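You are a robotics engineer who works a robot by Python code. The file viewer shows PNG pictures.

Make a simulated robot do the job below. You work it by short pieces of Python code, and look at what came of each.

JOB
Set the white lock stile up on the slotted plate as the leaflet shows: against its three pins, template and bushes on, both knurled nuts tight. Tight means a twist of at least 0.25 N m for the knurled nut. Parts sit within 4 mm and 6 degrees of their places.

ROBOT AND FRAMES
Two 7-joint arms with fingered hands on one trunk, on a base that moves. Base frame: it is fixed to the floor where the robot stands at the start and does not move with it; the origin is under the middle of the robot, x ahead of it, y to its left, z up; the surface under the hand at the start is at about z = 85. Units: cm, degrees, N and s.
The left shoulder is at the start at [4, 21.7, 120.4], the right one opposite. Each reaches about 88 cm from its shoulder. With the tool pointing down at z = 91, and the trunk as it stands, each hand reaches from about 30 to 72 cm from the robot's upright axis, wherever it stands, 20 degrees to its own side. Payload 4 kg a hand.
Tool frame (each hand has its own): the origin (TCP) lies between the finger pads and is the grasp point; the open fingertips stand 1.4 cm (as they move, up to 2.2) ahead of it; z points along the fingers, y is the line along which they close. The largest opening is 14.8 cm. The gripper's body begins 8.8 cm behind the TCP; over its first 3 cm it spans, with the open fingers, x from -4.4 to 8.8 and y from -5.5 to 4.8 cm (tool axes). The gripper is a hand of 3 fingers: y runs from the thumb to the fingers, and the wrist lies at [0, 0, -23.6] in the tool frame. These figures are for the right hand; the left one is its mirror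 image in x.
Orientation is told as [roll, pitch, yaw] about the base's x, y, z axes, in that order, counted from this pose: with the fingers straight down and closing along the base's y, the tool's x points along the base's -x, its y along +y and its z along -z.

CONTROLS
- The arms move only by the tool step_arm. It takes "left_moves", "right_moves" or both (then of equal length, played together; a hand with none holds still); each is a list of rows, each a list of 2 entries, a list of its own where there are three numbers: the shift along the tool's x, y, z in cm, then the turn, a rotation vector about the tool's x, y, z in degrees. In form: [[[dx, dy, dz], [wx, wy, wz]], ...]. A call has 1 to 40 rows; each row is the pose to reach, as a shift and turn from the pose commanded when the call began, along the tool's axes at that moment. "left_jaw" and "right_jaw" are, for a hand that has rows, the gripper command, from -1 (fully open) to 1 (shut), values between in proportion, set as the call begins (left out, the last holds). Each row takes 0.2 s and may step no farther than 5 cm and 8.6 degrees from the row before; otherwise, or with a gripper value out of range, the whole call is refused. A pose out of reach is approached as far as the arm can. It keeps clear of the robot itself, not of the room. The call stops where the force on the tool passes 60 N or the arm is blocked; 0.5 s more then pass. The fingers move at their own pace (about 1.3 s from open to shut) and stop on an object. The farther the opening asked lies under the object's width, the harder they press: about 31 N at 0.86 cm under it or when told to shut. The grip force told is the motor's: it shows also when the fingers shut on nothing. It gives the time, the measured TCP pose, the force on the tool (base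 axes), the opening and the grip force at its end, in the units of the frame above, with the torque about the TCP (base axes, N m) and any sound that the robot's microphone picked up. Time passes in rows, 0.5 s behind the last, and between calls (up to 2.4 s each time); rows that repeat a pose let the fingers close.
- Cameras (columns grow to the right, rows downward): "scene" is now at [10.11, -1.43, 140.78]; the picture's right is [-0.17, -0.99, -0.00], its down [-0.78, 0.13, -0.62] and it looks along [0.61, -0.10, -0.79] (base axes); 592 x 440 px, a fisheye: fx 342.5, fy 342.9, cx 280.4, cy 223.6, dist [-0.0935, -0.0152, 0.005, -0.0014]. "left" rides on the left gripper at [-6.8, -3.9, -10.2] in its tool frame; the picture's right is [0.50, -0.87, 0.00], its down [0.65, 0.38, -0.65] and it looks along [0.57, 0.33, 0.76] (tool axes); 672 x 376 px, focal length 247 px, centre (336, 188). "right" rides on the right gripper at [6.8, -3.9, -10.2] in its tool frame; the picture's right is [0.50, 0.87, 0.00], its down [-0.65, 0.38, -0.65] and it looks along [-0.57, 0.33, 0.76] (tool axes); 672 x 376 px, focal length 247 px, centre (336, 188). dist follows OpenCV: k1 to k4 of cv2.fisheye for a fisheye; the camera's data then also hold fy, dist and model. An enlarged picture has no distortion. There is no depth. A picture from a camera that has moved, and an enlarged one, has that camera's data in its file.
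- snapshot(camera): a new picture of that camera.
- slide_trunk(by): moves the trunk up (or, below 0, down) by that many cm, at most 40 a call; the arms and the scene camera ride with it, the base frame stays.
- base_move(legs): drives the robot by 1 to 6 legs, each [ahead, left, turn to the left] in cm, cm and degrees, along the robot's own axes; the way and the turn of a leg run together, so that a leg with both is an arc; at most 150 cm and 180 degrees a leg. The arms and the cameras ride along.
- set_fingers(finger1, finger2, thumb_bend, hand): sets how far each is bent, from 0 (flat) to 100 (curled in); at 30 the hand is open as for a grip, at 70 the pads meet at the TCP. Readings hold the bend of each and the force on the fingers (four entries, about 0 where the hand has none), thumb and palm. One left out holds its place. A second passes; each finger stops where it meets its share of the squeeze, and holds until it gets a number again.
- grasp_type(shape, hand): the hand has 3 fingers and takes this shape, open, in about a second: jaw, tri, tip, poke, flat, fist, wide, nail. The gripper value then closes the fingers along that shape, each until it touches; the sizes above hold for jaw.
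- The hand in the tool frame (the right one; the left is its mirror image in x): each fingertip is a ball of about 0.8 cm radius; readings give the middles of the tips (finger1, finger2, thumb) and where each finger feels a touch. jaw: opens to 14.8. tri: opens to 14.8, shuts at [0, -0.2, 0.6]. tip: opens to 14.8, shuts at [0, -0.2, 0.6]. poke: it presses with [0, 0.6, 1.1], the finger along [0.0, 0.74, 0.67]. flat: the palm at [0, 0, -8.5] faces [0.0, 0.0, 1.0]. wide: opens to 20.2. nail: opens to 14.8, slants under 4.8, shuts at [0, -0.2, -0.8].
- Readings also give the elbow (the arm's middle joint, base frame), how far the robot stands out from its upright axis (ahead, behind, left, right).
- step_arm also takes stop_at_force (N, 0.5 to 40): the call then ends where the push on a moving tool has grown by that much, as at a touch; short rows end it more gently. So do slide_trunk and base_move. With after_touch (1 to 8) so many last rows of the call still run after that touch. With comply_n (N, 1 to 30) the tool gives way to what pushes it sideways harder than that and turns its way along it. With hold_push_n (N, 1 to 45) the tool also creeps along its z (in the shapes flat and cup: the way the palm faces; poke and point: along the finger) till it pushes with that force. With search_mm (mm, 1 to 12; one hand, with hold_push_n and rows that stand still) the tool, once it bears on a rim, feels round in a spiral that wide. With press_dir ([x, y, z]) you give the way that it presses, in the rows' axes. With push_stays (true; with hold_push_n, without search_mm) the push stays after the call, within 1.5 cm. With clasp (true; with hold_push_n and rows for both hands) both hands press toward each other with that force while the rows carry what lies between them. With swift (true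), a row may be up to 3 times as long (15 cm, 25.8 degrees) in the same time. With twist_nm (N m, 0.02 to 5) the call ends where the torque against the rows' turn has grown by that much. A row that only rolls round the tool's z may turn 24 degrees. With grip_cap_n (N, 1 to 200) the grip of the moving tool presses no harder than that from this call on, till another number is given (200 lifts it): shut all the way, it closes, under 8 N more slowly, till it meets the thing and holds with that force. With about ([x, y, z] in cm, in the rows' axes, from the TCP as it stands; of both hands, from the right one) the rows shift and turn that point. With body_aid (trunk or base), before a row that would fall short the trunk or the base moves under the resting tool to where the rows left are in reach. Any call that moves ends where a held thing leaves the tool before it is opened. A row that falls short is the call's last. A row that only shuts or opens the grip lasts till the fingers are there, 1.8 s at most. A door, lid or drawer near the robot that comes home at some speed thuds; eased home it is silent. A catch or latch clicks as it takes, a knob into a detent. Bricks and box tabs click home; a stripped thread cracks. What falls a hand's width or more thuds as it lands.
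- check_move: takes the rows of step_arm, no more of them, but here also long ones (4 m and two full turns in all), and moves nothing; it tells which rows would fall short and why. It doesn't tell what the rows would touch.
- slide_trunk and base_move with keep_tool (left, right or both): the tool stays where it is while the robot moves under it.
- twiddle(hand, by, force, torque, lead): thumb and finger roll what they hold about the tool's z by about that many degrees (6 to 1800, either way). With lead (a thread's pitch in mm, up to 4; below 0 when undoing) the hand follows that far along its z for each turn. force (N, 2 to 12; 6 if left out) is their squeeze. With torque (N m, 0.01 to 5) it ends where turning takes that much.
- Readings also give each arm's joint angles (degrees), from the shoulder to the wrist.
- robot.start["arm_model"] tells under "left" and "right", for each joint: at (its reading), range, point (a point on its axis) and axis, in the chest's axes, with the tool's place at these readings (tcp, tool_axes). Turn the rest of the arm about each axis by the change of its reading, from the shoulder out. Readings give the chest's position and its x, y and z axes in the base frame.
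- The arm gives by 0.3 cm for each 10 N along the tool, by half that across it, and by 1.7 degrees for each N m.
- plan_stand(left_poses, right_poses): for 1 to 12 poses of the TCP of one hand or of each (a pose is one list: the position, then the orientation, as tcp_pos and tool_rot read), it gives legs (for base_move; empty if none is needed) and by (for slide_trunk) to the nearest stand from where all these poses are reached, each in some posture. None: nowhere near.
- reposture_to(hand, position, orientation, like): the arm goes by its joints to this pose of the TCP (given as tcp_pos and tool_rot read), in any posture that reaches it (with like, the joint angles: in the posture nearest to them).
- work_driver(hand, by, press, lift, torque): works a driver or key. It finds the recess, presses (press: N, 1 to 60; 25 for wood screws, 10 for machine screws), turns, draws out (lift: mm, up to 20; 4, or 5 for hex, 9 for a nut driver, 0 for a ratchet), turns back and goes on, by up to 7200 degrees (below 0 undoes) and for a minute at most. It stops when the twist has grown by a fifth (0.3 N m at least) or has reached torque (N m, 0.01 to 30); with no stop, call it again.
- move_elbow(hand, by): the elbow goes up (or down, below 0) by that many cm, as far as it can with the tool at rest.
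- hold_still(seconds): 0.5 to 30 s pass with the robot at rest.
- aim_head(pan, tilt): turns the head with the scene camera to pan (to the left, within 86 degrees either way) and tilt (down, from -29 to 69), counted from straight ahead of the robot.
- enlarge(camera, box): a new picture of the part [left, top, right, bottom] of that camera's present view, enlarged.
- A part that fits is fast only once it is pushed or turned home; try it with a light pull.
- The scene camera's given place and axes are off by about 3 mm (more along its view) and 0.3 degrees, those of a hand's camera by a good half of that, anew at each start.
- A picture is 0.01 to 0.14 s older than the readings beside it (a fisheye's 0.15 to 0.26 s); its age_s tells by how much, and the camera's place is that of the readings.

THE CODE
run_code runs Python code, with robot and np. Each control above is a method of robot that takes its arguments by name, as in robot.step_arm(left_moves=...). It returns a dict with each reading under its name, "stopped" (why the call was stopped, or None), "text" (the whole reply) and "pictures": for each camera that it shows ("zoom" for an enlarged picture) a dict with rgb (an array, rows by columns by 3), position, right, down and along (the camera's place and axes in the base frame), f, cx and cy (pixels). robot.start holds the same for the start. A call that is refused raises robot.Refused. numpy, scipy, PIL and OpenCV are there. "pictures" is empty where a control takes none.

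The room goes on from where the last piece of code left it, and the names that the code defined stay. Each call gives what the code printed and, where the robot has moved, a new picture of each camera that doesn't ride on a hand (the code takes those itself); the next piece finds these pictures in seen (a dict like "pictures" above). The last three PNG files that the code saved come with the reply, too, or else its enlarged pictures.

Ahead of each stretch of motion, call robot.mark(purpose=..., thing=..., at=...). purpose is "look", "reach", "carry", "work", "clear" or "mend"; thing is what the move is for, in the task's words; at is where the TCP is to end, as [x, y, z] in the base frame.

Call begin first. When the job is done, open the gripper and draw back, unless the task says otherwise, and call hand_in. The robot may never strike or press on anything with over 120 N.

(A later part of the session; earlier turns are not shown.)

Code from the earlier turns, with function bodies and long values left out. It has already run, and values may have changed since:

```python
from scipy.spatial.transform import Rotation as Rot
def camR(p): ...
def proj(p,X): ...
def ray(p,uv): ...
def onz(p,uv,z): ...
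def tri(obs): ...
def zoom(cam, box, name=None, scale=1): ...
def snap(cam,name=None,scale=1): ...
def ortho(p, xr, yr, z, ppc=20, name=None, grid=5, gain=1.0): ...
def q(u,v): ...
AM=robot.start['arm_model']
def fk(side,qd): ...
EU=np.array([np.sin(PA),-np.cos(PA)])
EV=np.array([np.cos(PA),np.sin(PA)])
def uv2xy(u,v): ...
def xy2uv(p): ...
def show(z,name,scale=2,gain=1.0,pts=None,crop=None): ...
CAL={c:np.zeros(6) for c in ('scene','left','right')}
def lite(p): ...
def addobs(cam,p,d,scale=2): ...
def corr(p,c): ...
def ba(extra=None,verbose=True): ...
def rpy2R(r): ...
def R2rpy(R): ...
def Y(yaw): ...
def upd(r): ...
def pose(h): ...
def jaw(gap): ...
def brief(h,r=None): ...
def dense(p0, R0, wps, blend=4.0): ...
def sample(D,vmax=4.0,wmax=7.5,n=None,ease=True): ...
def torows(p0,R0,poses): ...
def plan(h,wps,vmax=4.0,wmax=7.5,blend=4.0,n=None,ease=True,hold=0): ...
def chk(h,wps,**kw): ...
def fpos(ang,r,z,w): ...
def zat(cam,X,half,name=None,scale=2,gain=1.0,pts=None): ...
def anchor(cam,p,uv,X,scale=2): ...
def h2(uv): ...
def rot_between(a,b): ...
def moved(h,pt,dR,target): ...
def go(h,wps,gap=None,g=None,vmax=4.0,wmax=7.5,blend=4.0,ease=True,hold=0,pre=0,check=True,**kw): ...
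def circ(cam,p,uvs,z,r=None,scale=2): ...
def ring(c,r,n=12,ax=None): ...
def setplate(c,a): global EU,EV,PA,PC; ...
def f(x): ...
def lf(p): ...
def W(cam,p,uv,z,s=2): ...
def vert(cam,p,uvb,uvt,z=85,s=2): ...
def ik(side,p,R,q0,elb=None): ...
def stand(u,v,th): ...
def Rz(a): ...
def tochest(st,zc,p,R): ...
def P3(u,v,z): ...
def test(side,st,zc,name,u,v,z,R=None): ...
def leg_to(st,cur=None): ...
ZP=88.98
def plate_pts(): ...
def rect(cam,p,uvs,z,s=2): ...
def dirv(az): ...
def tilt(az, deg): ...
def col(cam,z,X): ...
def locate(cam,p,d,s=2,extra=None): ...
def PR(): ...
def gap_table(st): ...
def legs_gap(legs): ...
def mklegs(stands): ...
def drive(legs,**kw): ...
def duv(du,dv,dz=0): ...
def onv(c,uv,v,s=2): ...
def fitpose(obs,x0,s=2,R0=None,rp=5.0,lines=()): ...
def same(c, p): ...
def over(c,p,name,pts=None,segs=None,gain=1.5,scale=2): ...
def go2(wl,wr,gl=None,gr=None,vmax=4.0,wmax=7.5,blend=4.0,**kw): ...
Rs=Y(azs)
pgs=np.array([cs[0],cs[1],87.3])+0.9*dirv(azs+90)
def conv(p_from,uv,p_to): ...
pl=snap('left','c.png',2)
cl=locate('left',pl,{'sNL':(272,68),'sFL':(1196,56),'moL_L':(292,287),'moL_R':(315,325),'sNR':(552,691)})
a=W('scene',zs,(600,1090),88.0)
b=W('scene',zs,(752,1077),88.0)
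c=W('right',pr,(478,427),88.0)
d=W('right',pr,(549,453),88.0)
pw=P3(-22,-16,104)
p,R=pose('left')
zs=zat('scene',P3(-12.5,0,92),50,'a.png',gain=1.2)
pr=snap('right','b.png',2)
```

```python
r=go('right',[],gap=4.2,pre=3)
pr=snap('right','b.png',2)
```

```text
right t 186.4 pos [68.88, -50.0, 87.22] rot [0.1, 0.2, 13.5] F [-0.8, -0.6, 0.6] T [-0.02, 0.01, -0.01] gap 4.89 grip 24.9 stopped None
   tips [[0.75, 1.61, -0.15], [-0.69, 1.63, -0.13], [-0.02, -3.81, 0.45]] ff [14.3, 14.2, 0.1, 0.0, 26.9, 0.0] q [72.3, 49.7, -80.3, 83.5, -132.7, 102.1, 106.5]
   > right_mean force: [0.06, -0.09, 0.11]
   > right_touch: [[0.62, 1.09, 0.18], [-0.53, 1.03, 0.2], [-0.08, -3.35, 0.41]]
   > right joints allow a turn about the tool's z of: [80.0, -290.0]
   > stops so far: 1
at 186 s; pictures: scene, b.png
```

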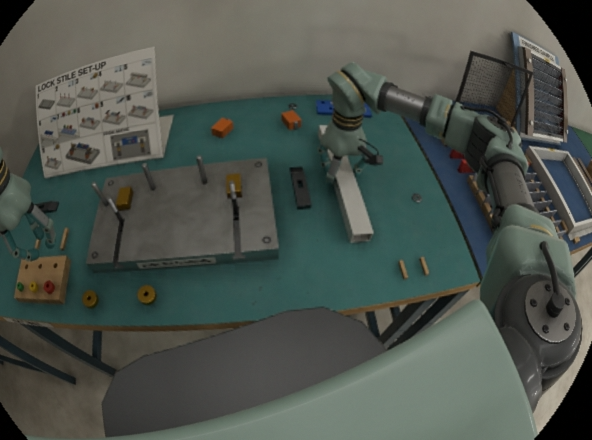

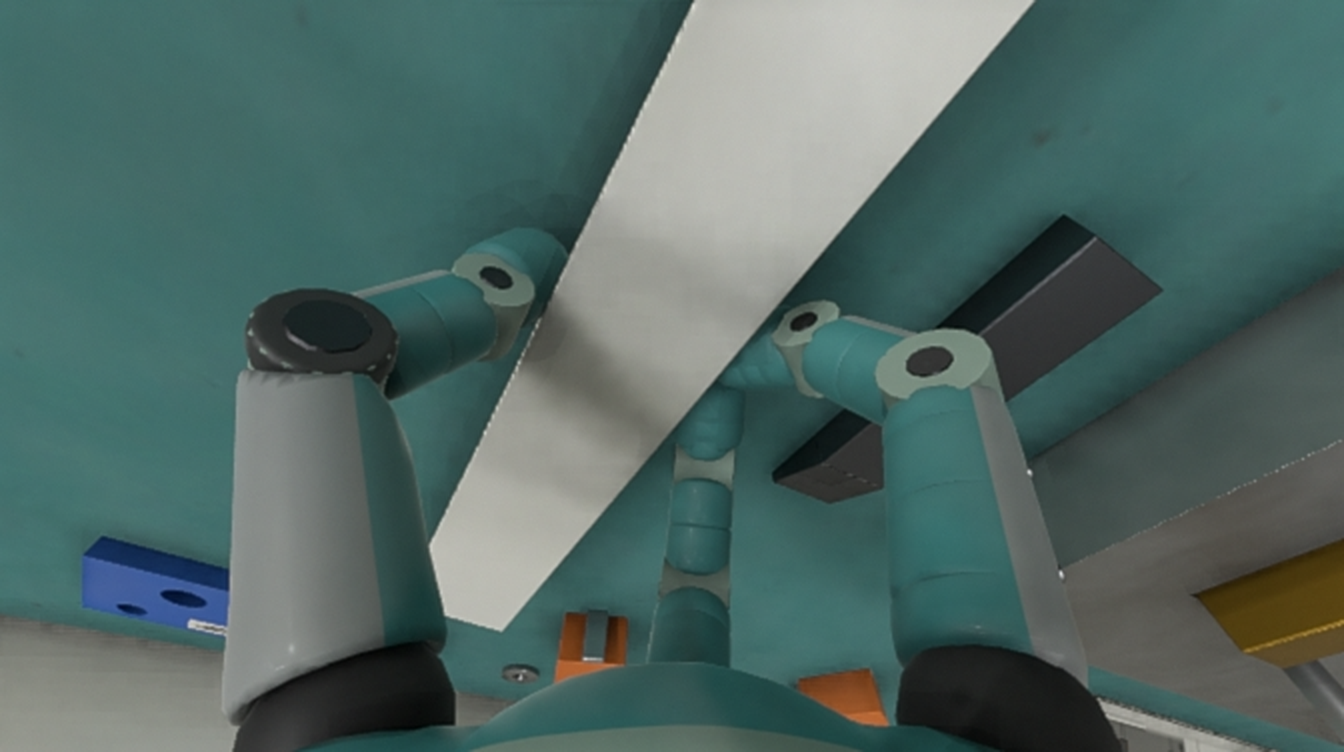

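```python
p,R=pose('right')
ptS=P3(0,2.4,93.3)
robot.mark(purpose="carry", thing="white lock stile", at=ptS.round(1).tolist())
r=go('right',[(p+[0,0,9],R)],vmax=2.5)
pr=snap('right','b.png',2)
zs=zat('scene',P3(36.5,6.85,96),85,'a.png',gain=1.2)
```

```text
right t 188.9 pos [69.09, -49.97, 96.26] rot [0.1, 0.1, 13.5] F [0.0, -0.6, -4.3] T [0.05, 0.0, 0.02] gap 4.86 grip 24.3 stopped None
   tips [[0.75, 1.61, -0.15], [-0.69, 1.63, -0.13], [-0.02, -3.81, 0.45]] ff [12.6, 12.8, 0.1, 0.1, 24.3, 0.0] q [83.3, 51.4, -81.6, 86.8, -131.6, 113.2, 102.7]
   > right_touch: [[0.69, 1.07, 0.12], [-0.61, 1.13, 0.12], [0.01, -3.39, 0.49]]
   > right joints allow a turn about the tool's z of: [90.0, -280.0]
   > stops so far: 1
at 189 s; pictures: scene, b.png, a.png
```

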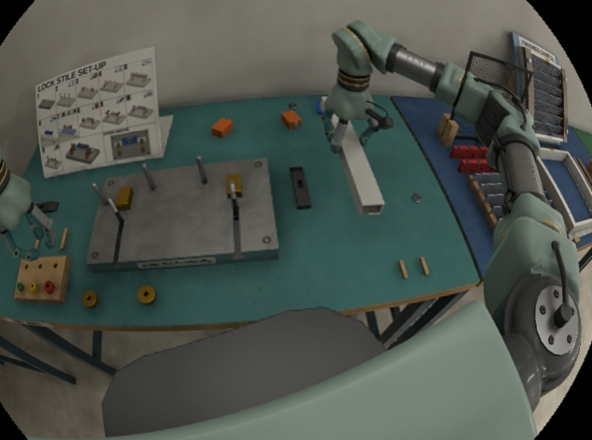

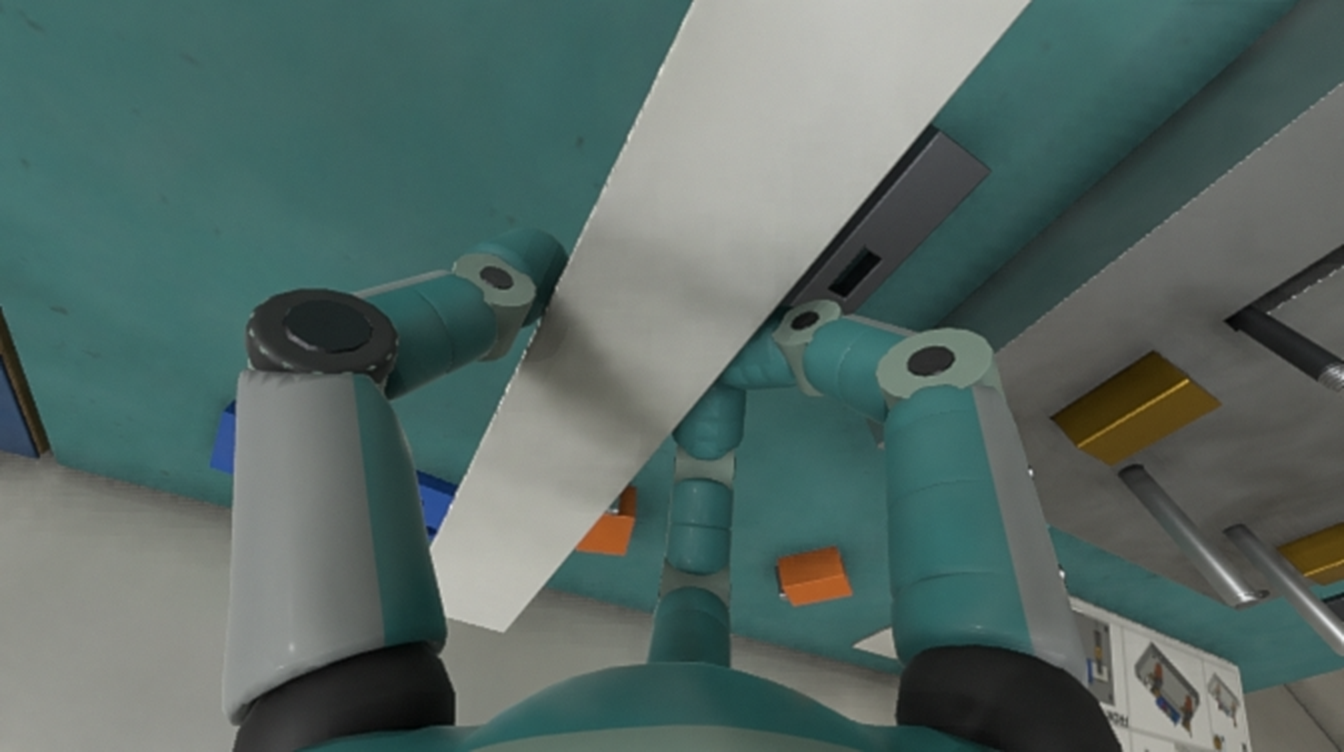

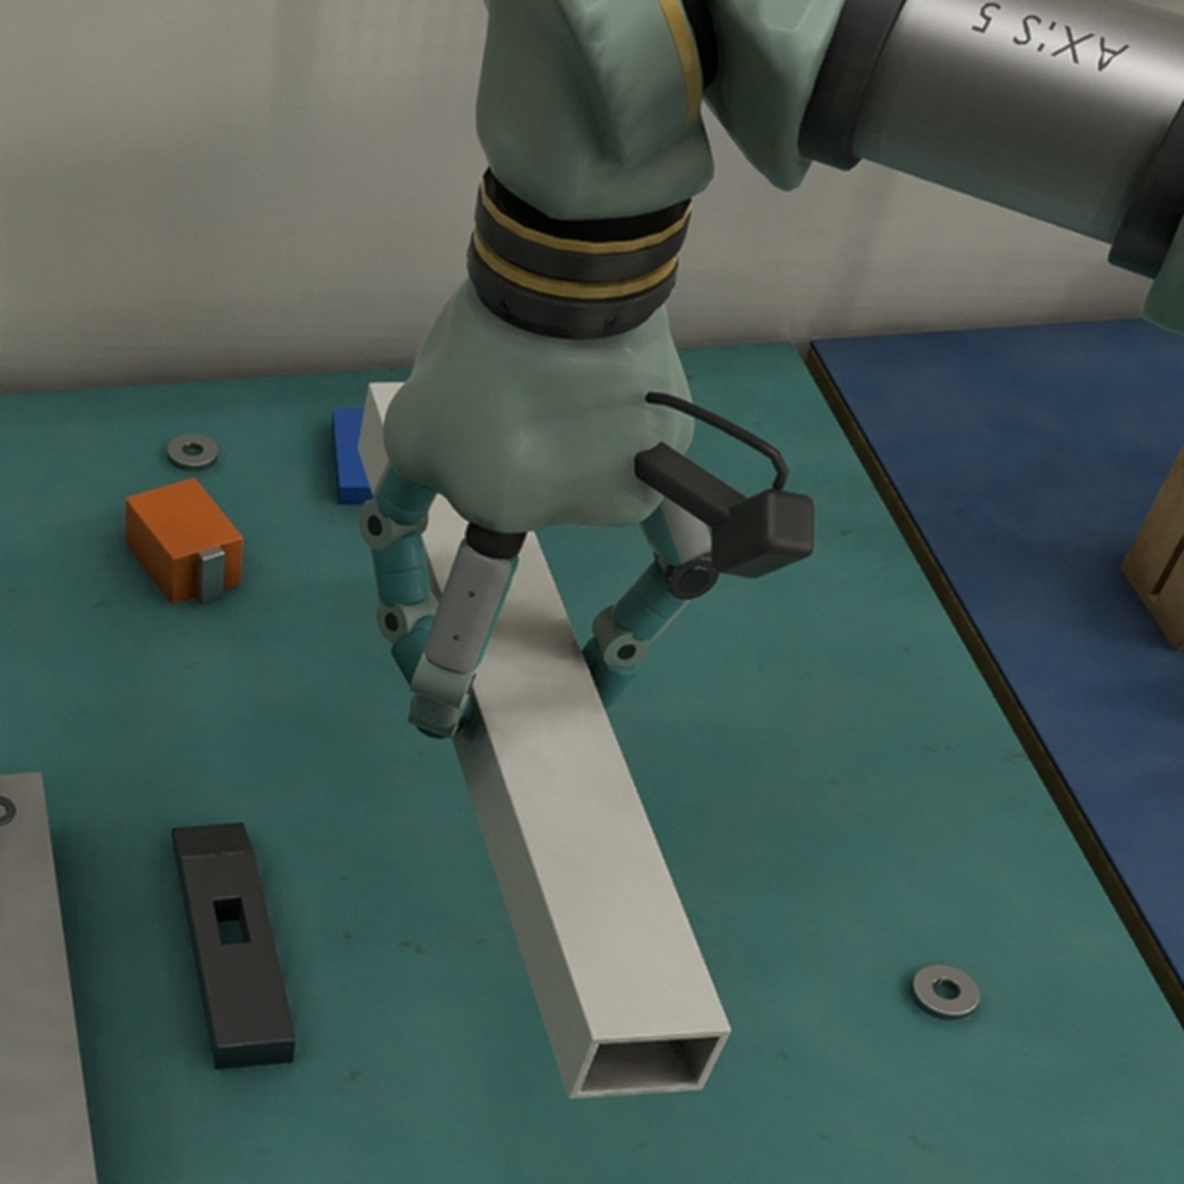

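```python
czs=corr(zs,CAL['scene']); cr=corr(pr,CAL['right'])
a_,b_,c_=2.18,16.95,1.5
obs=[(czs,(-a_,-b_,c_),(593,1040)),(czs,(a_,-b_,c_),(731,1030)),(czs,(-a_,-b_,-c_),(570,1098)),(czs,(a_,-b_,-c_),(706,1089)),(czs,(-a_,b_,c_),(370,383)),(cr,(-a_,b_,c_),(503,631))]
lines=[(cr,(a_,0,c_),(0,1,0),(693,0)),(cr,(a_,0,c_),(0,1,0),(450,513)),(cr,(-a_,0,c_),(0,1,0),(1029,0)),(cr,(-a_,0,c_),(0,1,0),(600,517))]
XS,RS=fitpose(obs,P3(36.6,6.8,95.5),lines=lines,rp=20)
p,R=pose('right')
S_t=R.T@(XS-p); S_R=R.T@RS
print(S_t,S_R)
```

```text
fit uv [36.8  6.8] z 95.76 rot(u,v,z) [0.28 1.53 0.3 ] res [0.02 0.05 0.06 0.05 0.09 0.09 0.   0.07 0.01 0.01]
[ 0.227 -1.246  0.503] [[-0.002 -1.     0.007]
 [-1.     0.002 -0.025]
 [ 0.025 -0.007 -1.   ]]
at 189 s; pictures: none, as the robot has not moved
```

```python
RSt=Rz(90)@PR()
def tcp_for(Xo,Ro,t_,R_):
    Rt=Ro@R_.T; return np.array(Xo)-Rt@t_, Rt
p,R=pose('right')
w0=(p+[0,0,4.5],R)
wm=tcp_for(P3(18,4.5,101.5),Rz(50)@PR(),S_t,S_R)
w1=tcp_for(P3(0.9,2.4,100.5),RSt,S_t,S_R)
w2=tcp_for(P3(0.9,2.4,97.5),RSt,S_t,S_R)
w3=tcp_for(P3(0.6,2.8,93.2),RSt,S_t,S_R)
print(w3[0],xy2uv(w3[0]))
r=go('right',[w0,wm,w1,w2,w3],vmax=2.6,wmax=6,blend=2.5)
pr=snap('right','b.png',2)
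zs=zat('scene',P3(0,3,93),95,'a.png',gain=1.2)
```

```text
[ 55.657 -16.99   93.67 ] [0.368 1.543]
right t 194.6 pos [55.66, -16.99, 93.58] rot [-1.6, 0.2, 102.8] F [-0.6, -0.1, -3.6] T [0.0, 0.04, -0.04] gap 4.86 grip 23.9 stopped None
   tips [[0.75, 1.61, -0.15], [-0.69, 1.63, -0.13], [-0.02, -3.81, 0.45]] ff [12.7, 12.8, 0.0, 0.0, 24.2, 0.0] q [87.5, 5.3, -93.7, 65.9, -124.4, 102.6, 44.4]
   > right_touch: [[0.57, 1.12, 0.1], [-0.64, 1.06, 0.07], [0.03, -3.32, 0.47]]
   > right joints allow a turn about the tool's z of: [140.0, -220.0]
   > stops so far: 1
at 195 s; pictures: scene, b.png, a.png
```

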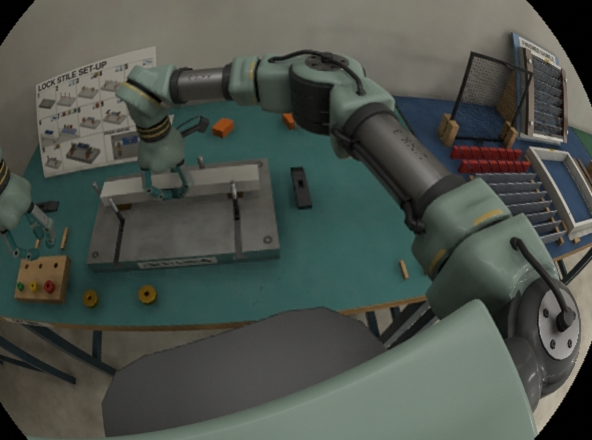

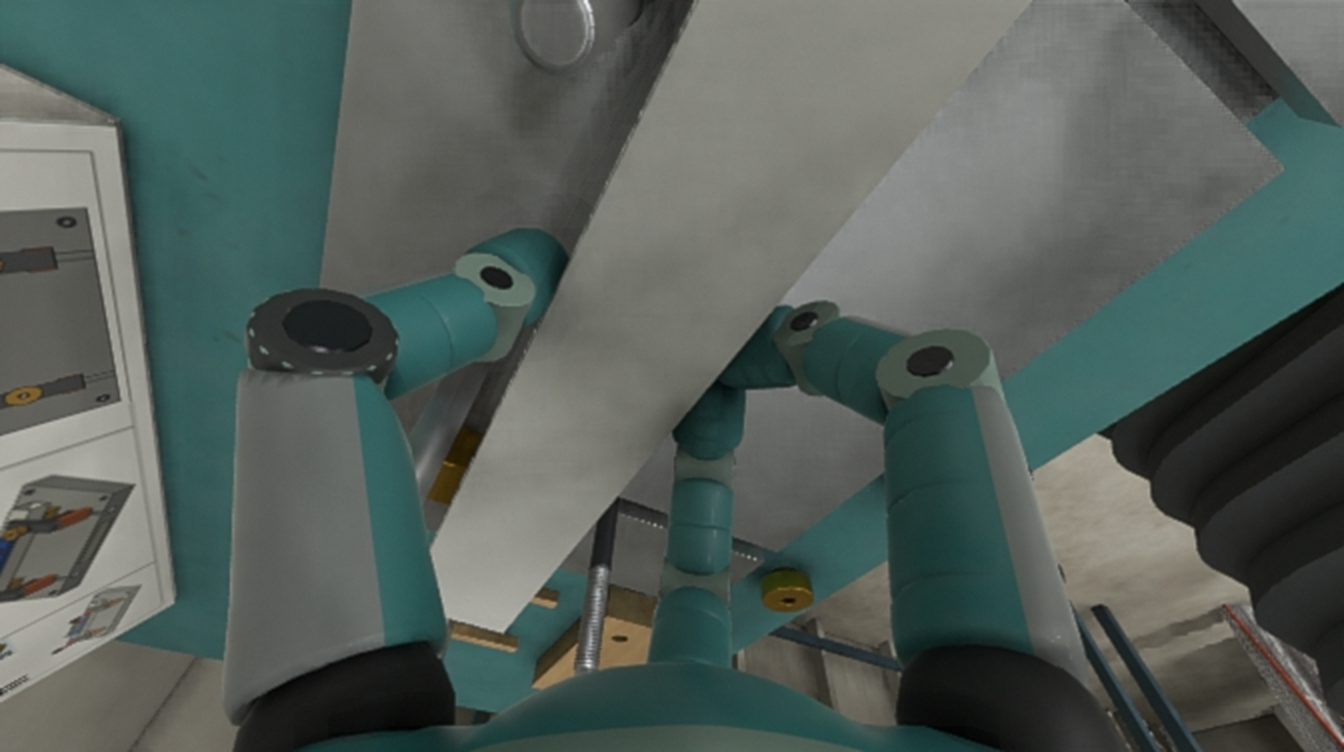

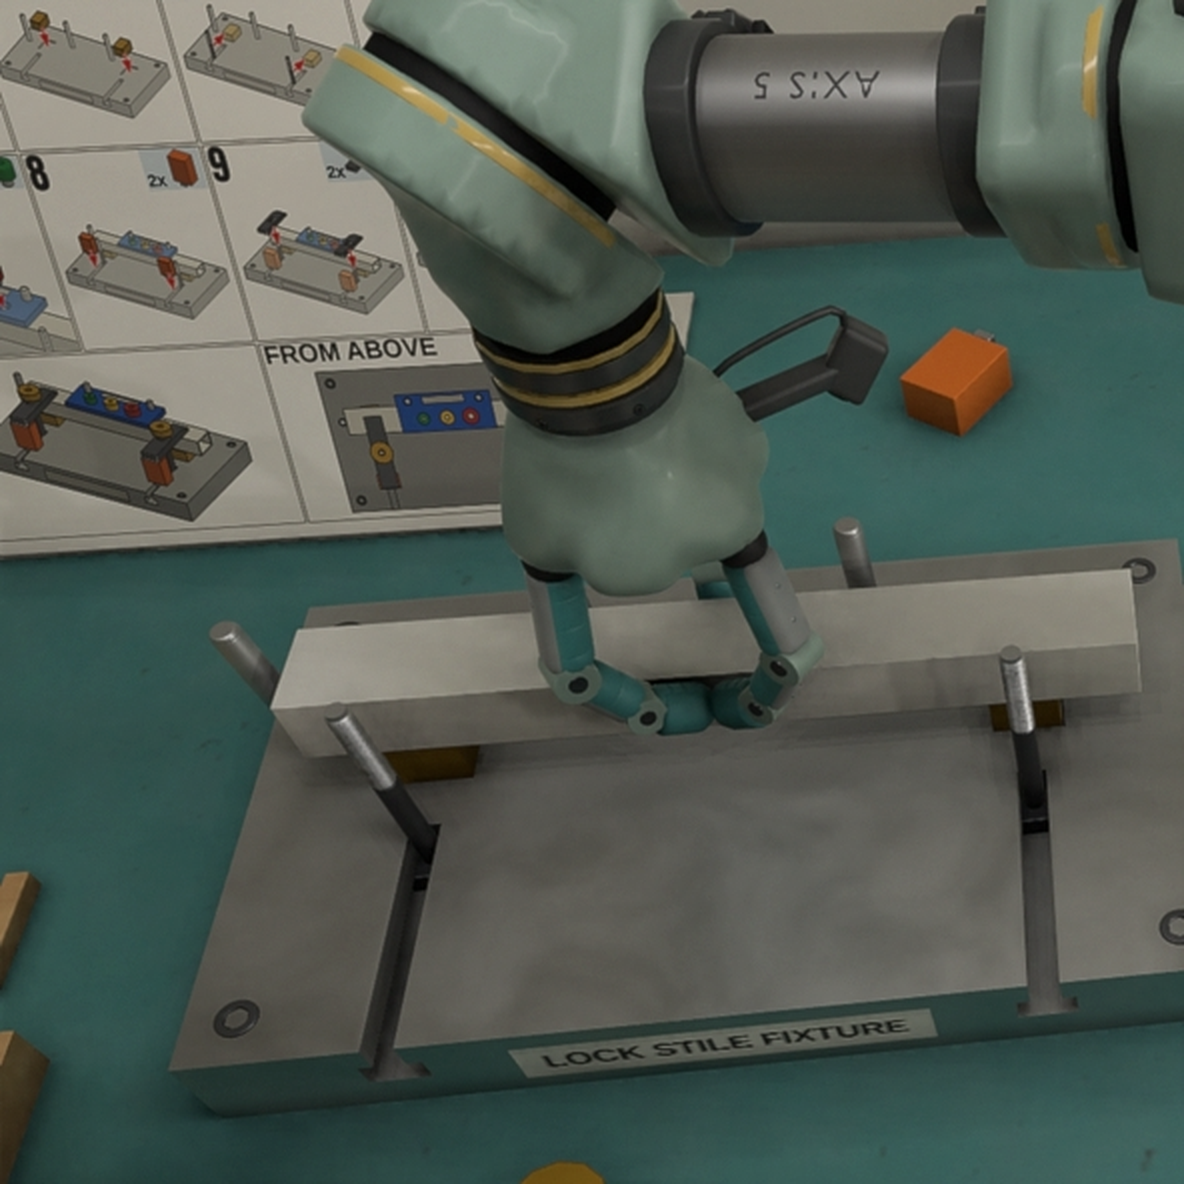

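```python
czs=locate('scene',zs,{'sNL':(237,1018),'cNL':(169,1071),'cFL':(310,607),'cFR':(1177,539),'slL_R':(440,825),'slR_R':(1046,771)})
cr=corr(pr,CAL['right'])
obs=[(czs,(a_,b_,c_),(298,631)),(czs,(-a_,b_,c_),(272,709)),(czs,(-a_,b_,-c_),(303,757)),(czs,(a_,-b_,c_),(1129,569)),(czs,(-a_,-b_,c_),(1138,644)),(czs,(-a_,-b_,-c_),(1140,691)),(cr,(-a_,b_,c_),(503,631))]
lines=[(cr,(a_,0,c_),(0,1,0),(693,0)),(cr,(a_,0,c_),(0,1,0),(450,513)),(cr,(-a_,0,c_),(0,1,0),(1029,0)),(cr,(-a_,0,c_),(0,1,0),(600,517))]
XS,RS=fitpose(obs,P3(0.6,2.8,93.2),R0=RSt,lines=lines,rp=20)
p,R=pose('right'); print('by hand',xy2uv(p+R@S_t),(p+R@S_t)[2])
print('pin3 top',W('right',pr,(556,26),96.5),xy2uv(onz(czs,h2((847,525)),96.5)))
pl=snap('left','c.png',2)
```

```text
locate scene [ 0.05 -0.12 -0.07 -0.07 -0.02 -0.04] res 0.053
  fit uv [0.421 2.715] z 92.89 rot(u,v,z) [-0.73  0.13 -0.35] res [0.06 0.03 0.18 0.04 0.1  0.08 0.12 0.02 0.03 0.01 0.  ]
by hand [0.608 2.803] 93.11305238975736
pin3 top [ 6.17  6.29 96.5 ] [5.994 6.402]
at 195 s; pictures: c.png
```

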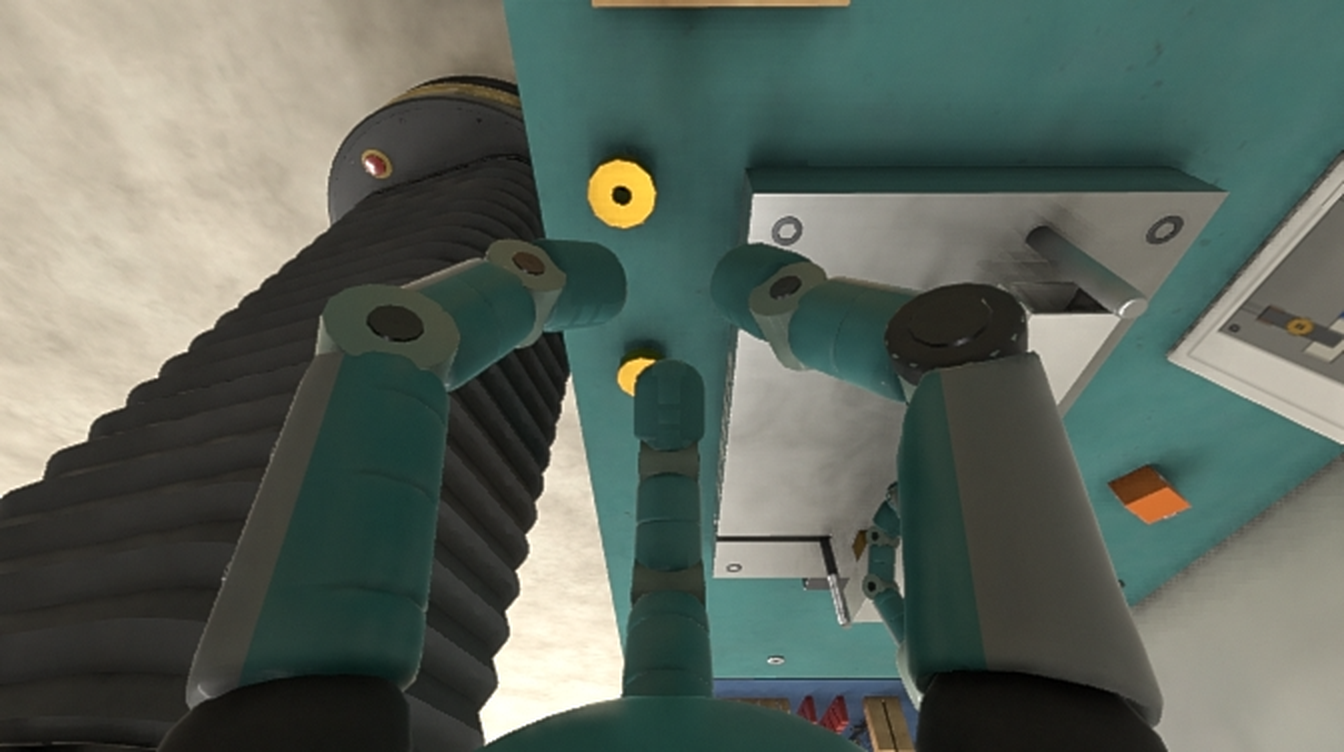

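```python
dR=Rz(0.3)@Rot.from_rotvec(np.radians(0.6)*np.array([*EU,0])).as_matrix()
pn,Rn=moved('right',XS,dR,P3(0.0,3.45,92.62))
r=go('right',[(pn,Rn)],vmax=0.25,stop_at_force=3)
pr=snap('right','b.png',2)
zr=zoom('right',[220,0,400,100],'c.png',2)
zl=zat('left',P3(-17,3.5,93),40,'a.png',gain=1.2)
```

```text
right t 195.9 pos [56.18, -16.48, 93.4] rot [-2.0, 0.4, 103.3] F [0.8, 0.9, -3.5] T [-0.02, 0.06, -0.03] gap 4.86 grip 24.4 stopped None
   tips [[0.75, 1.61, -0.15], [-0.69, 1.63, -0.13], [-0.02, -3.81, 0.45]] ff [12.7, 12.9, 0.1, 0.0, 24.2, 0.1] q [87.5, 4.2, -94.1, 63.3, -124.3, 102.1, 42.7]
   > right_touch: [[0.51, 1.09, 0.11], [-0.66, 1.11, 0.08], [0.01, -3.29, 0.47]]
   > right joints allow a turn about the tool's z of: [150.0, -220.0]
   > stops so far: 1
at 196 s; pictures: scene, b.png, c.png, a.png
```

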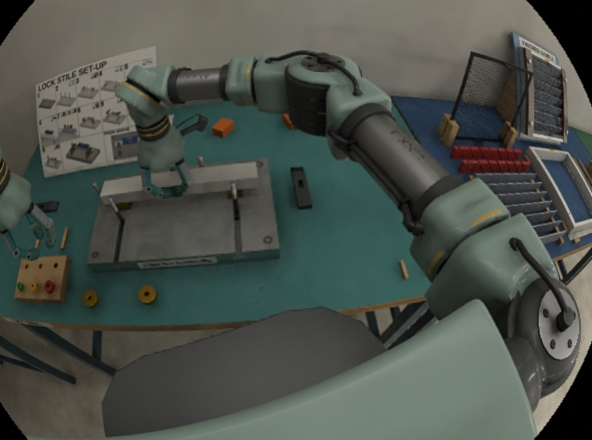

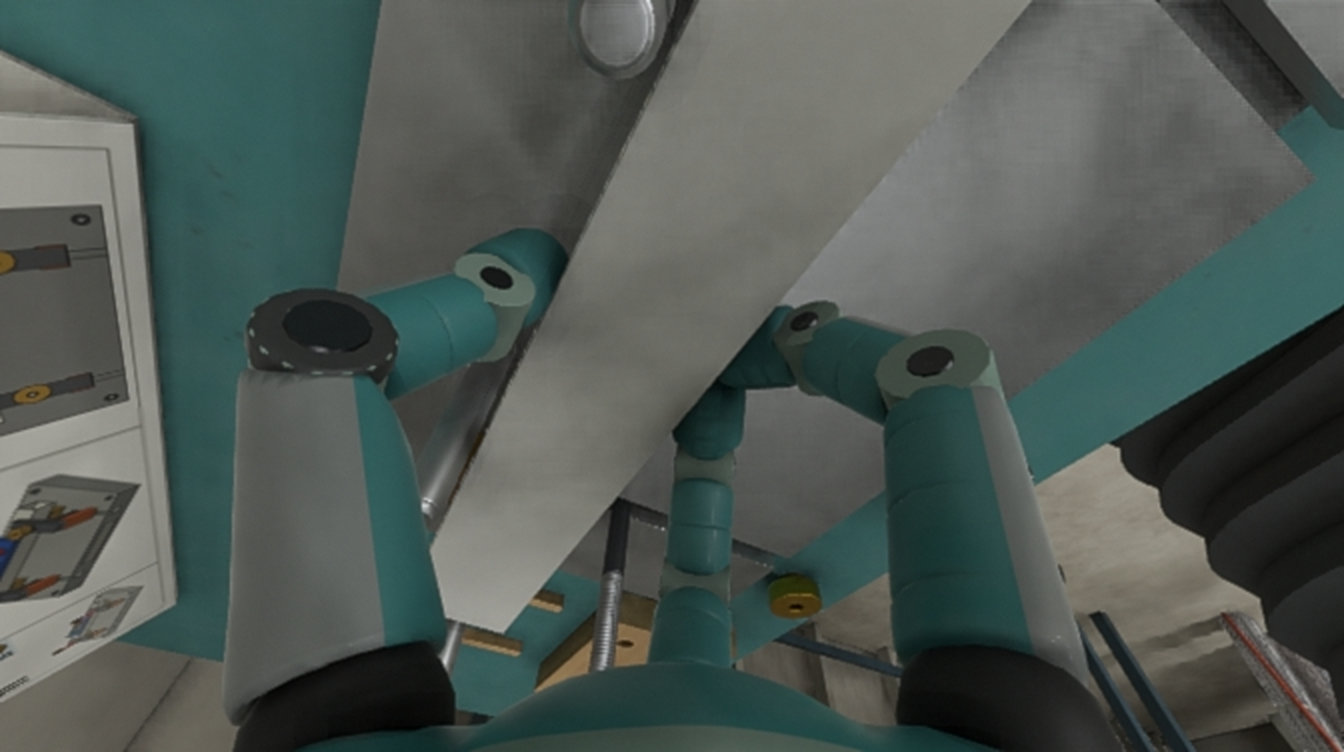

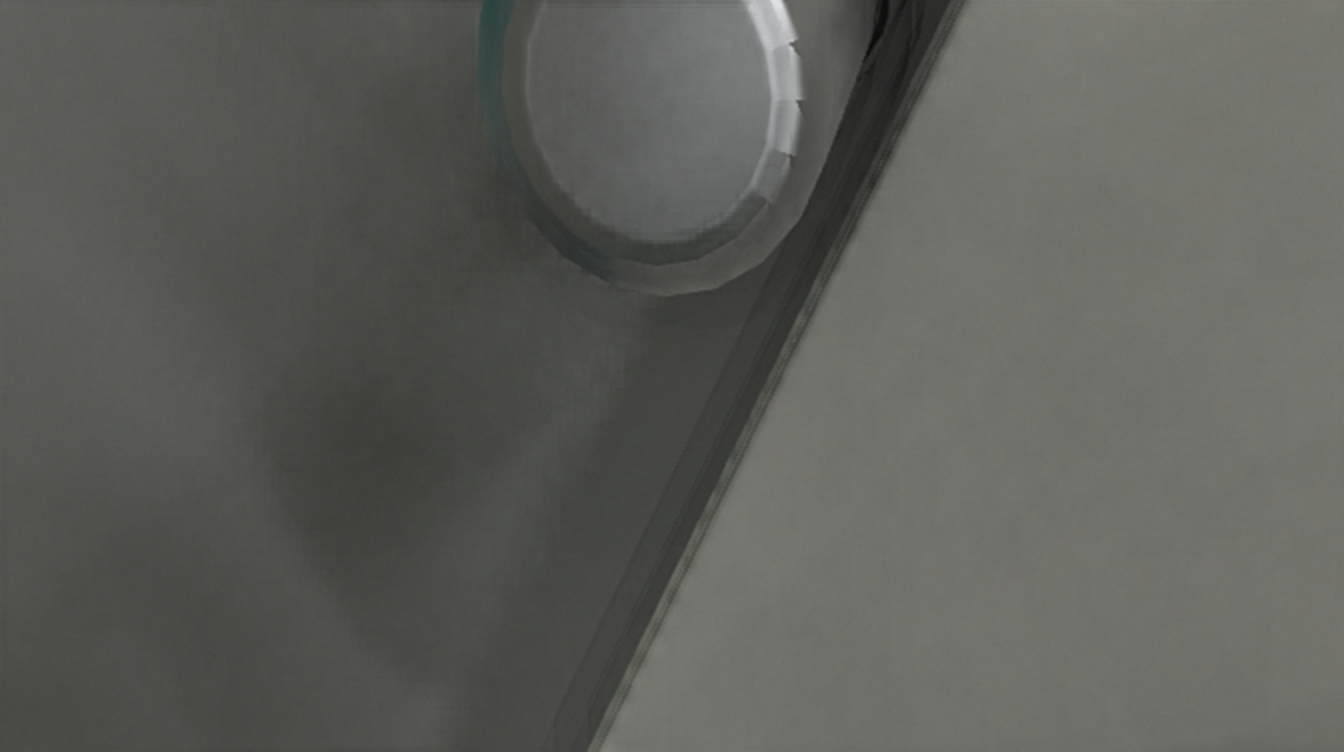

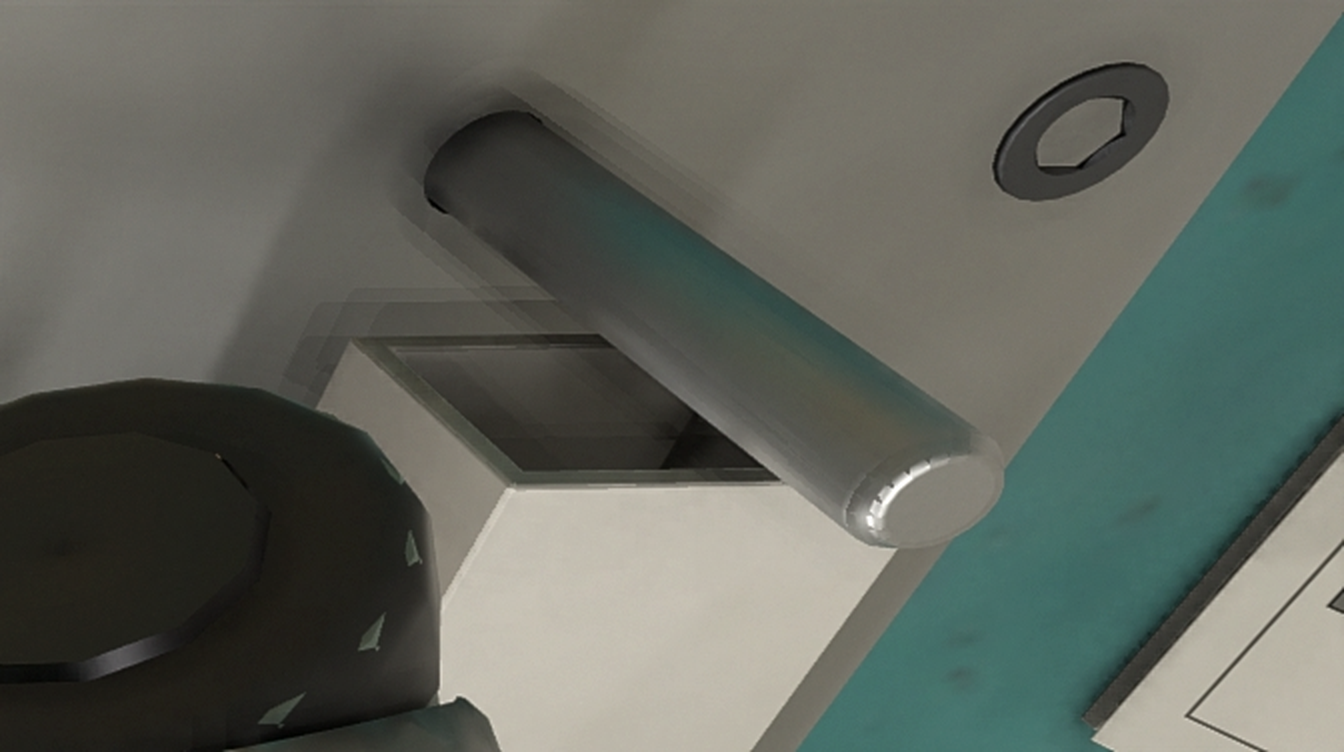

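```python
crz=corr(zr,CAL['right'])
print('cam',xy2uv(crz['position']),crz['position'][2])
for z in (94.1,94.3):
    print('edge',W('right',zr,(963,0),z),W('right',zr,(598,752),z),'pin sil',W('right',zr,(800,215),z),W('right',zr,(868,55),z), 'h2 sil',W('right',pr,(470,445),z),'edge',W('right',pr,(478,455),z))
print('pin top',W('right',zr,(650,90),96.5))
pl=snap('left'); cl=locate('left',pl,{'sNL':(787,230),'sFL':(1164,229),'cNL':(752,194),'cFL':(1227,191),'sNR':(734,568)})
czl=same(cl,zl)
print('h1 base',xy2uv(onz(czl,h2((487,163)),ZP)),'sFL',xy2uv(onz(czl,h2((1081,131)),ZP)))
for z in (91.1,91.3): print(z,'corner',xy2uv(onz(czl,h2((352,339)),z)),xy2uv(onz(czl,h2((512,487)),z+3)))
print('pin top',xy2uv(onz(czl,h2((938,502)),96.5)))
```

```text
cam [6.947 5.809] 103.73216236770254
edge [ 6.69  5.52 94.1 ] [ 3.05  5.52 94.1 ] pin sil [ 5.69  5.74 94.1 ] [ 6.33  5.77 94.1 ] h2 sil [-5.38  5.82 94.1 ] edge [-5.69  5.5  94.1 ]
edge [ 6.7   5.52 94.3 ] [ 3.13  5.53 94.3 ] pin sil [ 5.71  5.74 94.3 ] [ 6.35  5.77 94.3 ] h2 sil [-5.12  5.82 94.3 ] edge [-5.42  5.5  94.3 ]
pin top [ 6.06  6.34 96.5 ]
  locate left [-0.06  0.06 -0.04  0.33  0.18  0.01] res 0.096
h1 base [-17.593   3.609] sFL [-17.942  10.157]
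91.1 corner [-16.539   1.442] [-16.554   1.493]
91.3 corner [-16.652   1.288] [-16.685   1.316]
pin top [-17.943   3.231]
at 196 s; pictures: none, as the robot has not moved
```

```python
p,R=pose('right')
d=np.array([*(0.27*EV-0.42*EU),0])
r=go('right',[(p+d+[0,0,-0.2],R),(p+d+[0,0,-0.5],R)],vmax=0.13,blend=0.05,ease=False,stop_at_force=5)
pr=snap('right','b.png',2)
zr=zoom('right',[240,0,420,100],'c.png',2)
zl=zat('left',P3(-17,3.5,93),40,'a.png',gain=1.2)
```

```text
right t 197.5 pos [56.37, -16.05, 93.14] rot [-2.1, 0.4, 103.3] F [-0.3, -2.1, 0.5] T [0.0, -0.07, -0.04] gap 4.86 grip 24.3 stopped None
   tips [[0.75, 1.61, -0.15], [-0.69, 1.63, -0.13], [-0.02, -3.81, 0.45]] ff [13.3, 13.1, 0.0, 0.0, 24.1, 0.0] q [87.1, 3.1, -94.2, 61.1, -124.3, 101.7, 41.9]
   > right_touch: [[0.69, 1.03, 0.15], [-0.65, 1.13, 0.11], [0.09, -3.27, 0.51]]
   > right joints allow a turn about the tool's z of: [150.0, -210.0]
   > stops so far: 1
at 198 s; pictures: scene, b.png, c.png, a.png
```

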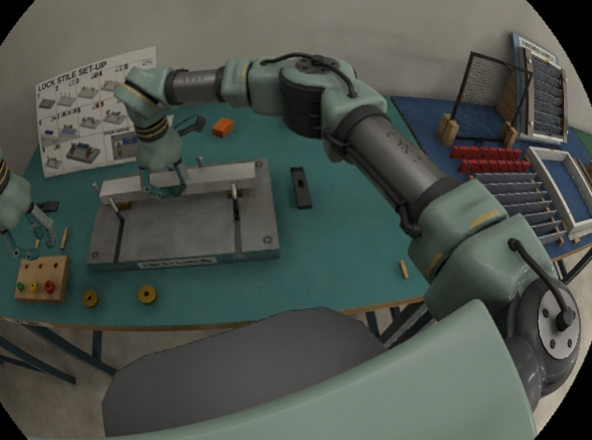

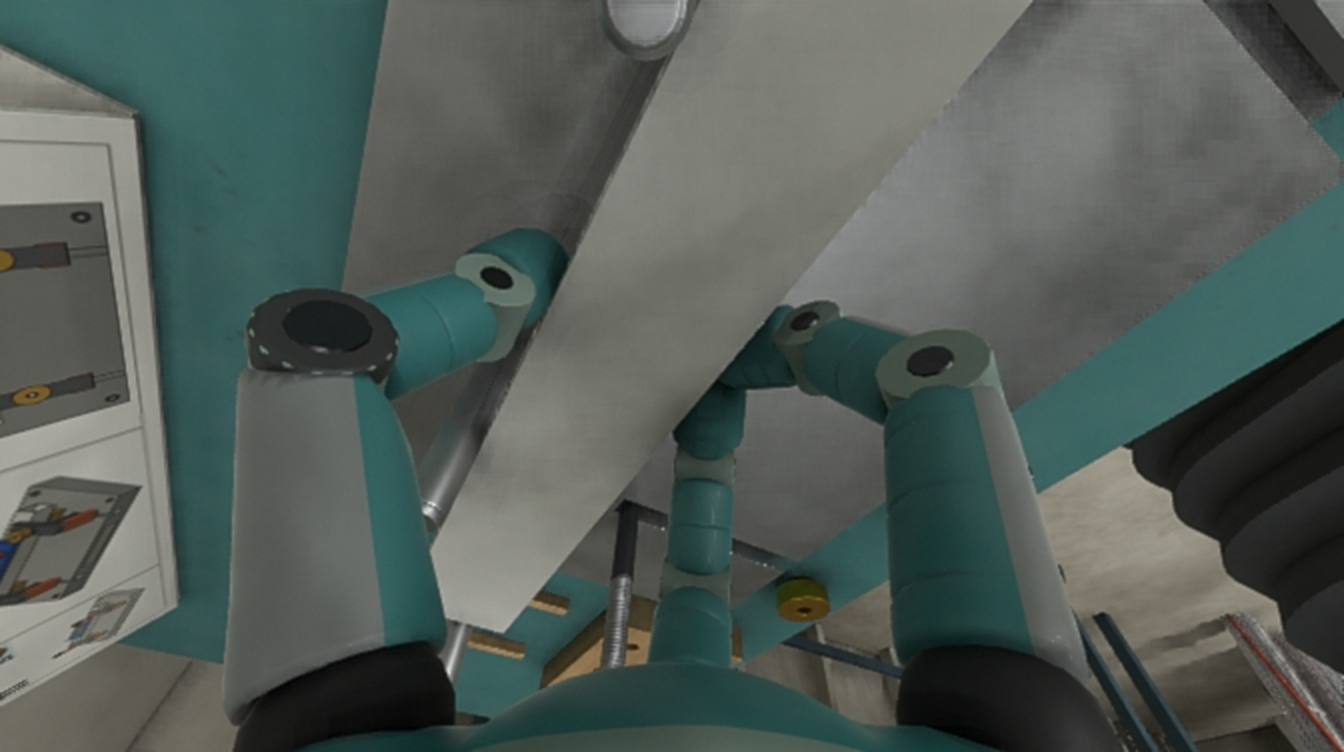

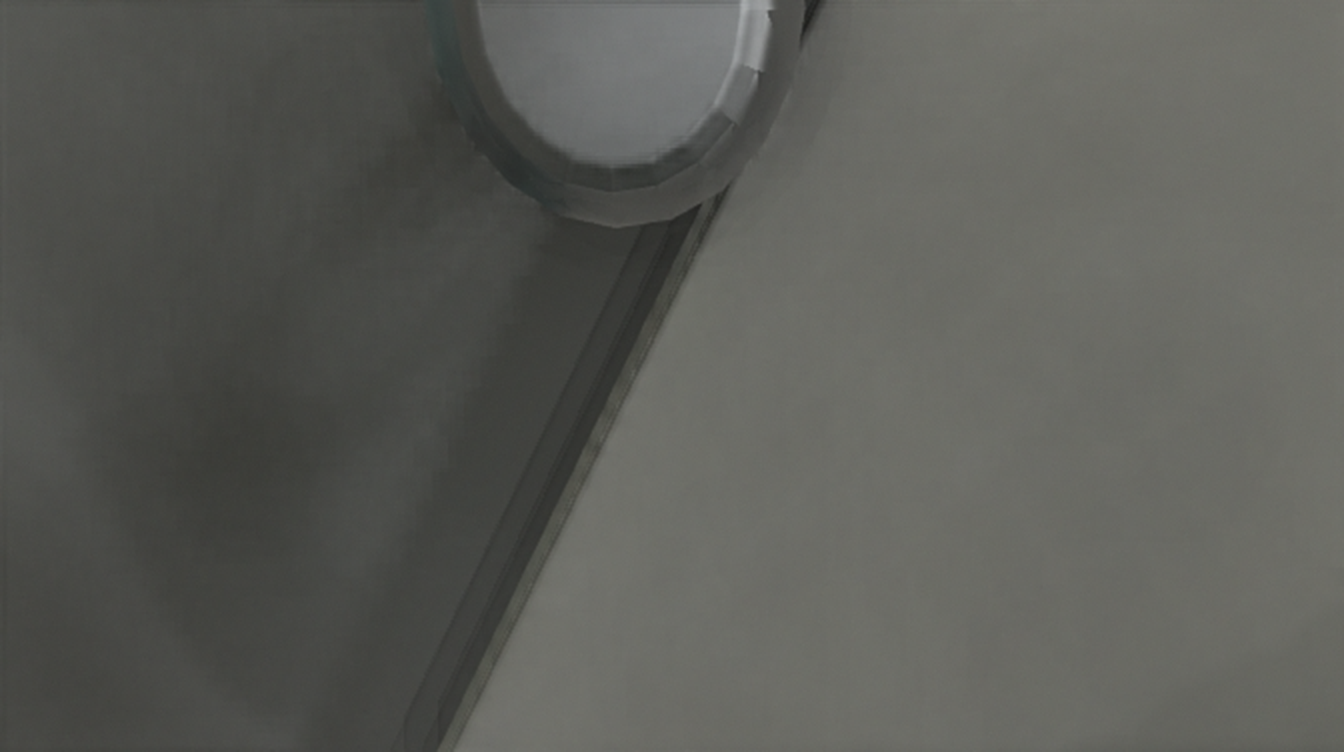

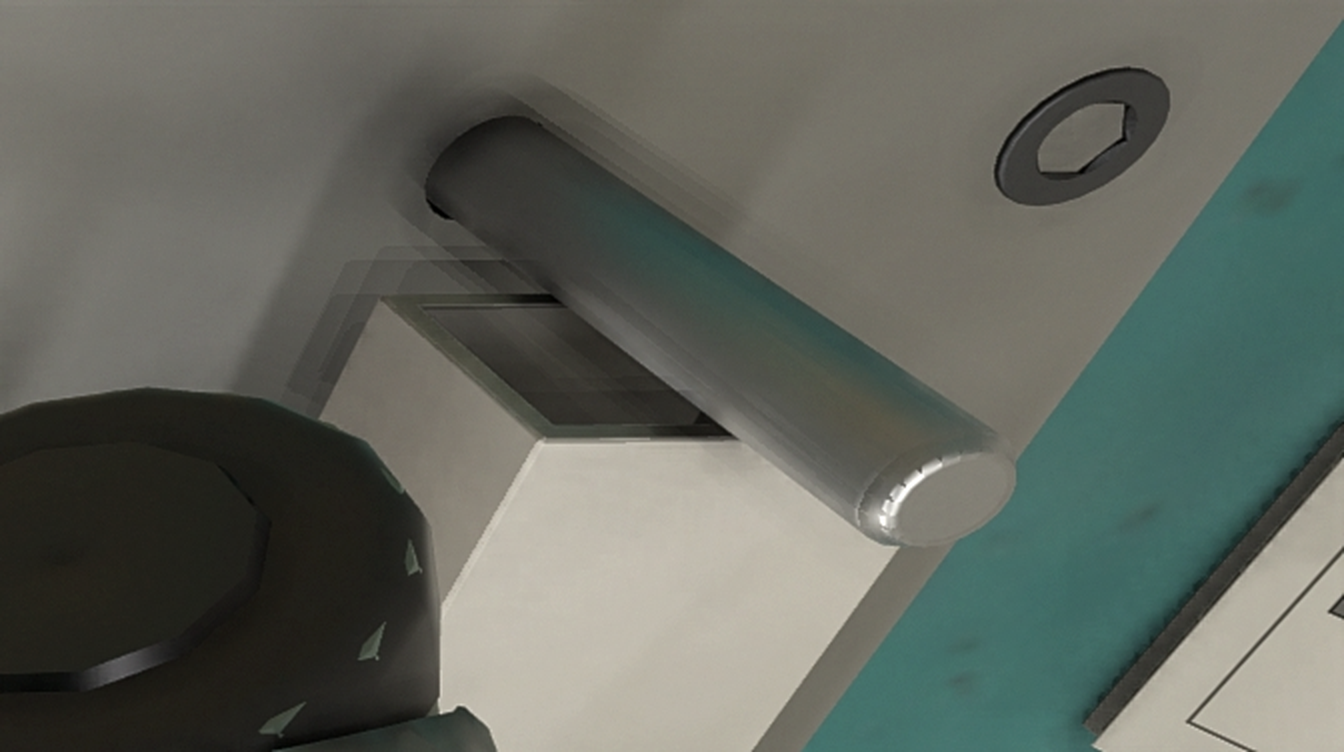

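```python
z1=zoom('scene',[340,260,520,400]); show(z1,'a.png',2,2.0)
z2=zoom('scene',[0,300,180,440]); show(z2,'b.png',2,2.0)
stB=stand(33,-45.0,80); print('gap',gap_table(stB))
test('right',stB,121.4,'template',40.55,35.83,86.4,Y(66))
test('right',stB,121.4,'template up',40.55,35.83,100,Y(66))
test('right',stB,121.4,'place',-4.2,4.3,96,Y(73))
test('right',stB,121.4,'washerF',29.85,37.7,86,Y(66))
test('right',stB,121.4,'washerR',53.9,0,86,Y(66))
test('right',stB,121.4,'boltR',12.5,-2,97,Y(100))
test('right',stB,121.4,'boltL',-12.5,-2,97,Y(100))
test('right',stB,121.4,'nut',-19.4,-18.7,86.4,Y(130))
test('right',stB,121.4,'strapR',26.4,5,86.4,Y(100))
print(AM['right']['range'])
```

```text
gap 1.6020440084717684
template chest [  6. -81. -35.] q [ 112.  112. -119.   52. -120.   94.   32.] err 0.0
template up chest [  6. -81. -21.] q [  86.  112.  -84.   57. -127.  113.   25.] err 0.0
place chest [ 44. -42. -25.] q [  86.   69.  -88.  101. -126.  107.  109.] err 0.0
washerF chest [ 17. -81. -35.] q [ 117.   95. -145.   44.  -95.   82.   40.] err 0.0
washerR chest [-14. -48. -35.] q [  54.  145. -138.  130. -125.   23.  103.] err 0.0
boltR chest [ 27. -39. -24.] q [  90.   90.  -91.  139. -126.  108.   98.] err 0.0
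boltL chest [ 51. -34. -24.] q [  89.   53.  -90.   91. -125.  109.   86.] err 0.0
nut chest [ 55. -17. -35.] q [  80.   29.  -95.   80. -125.   95.   77.] err 0.0
strapR chest [ 14. -48. -35.] q [ 104.  121. -124.  136. -140.   96.   73.] err 0.0
[[-66.0, 170.0], [-23.0, 147.0], [-147.0, 147.0], [2.0, 144.0], [-164.0, 164.0], [-164.0, 164.0], [-172.0, 172.0]]
at 198 s; pictures: a.png, b.png
```

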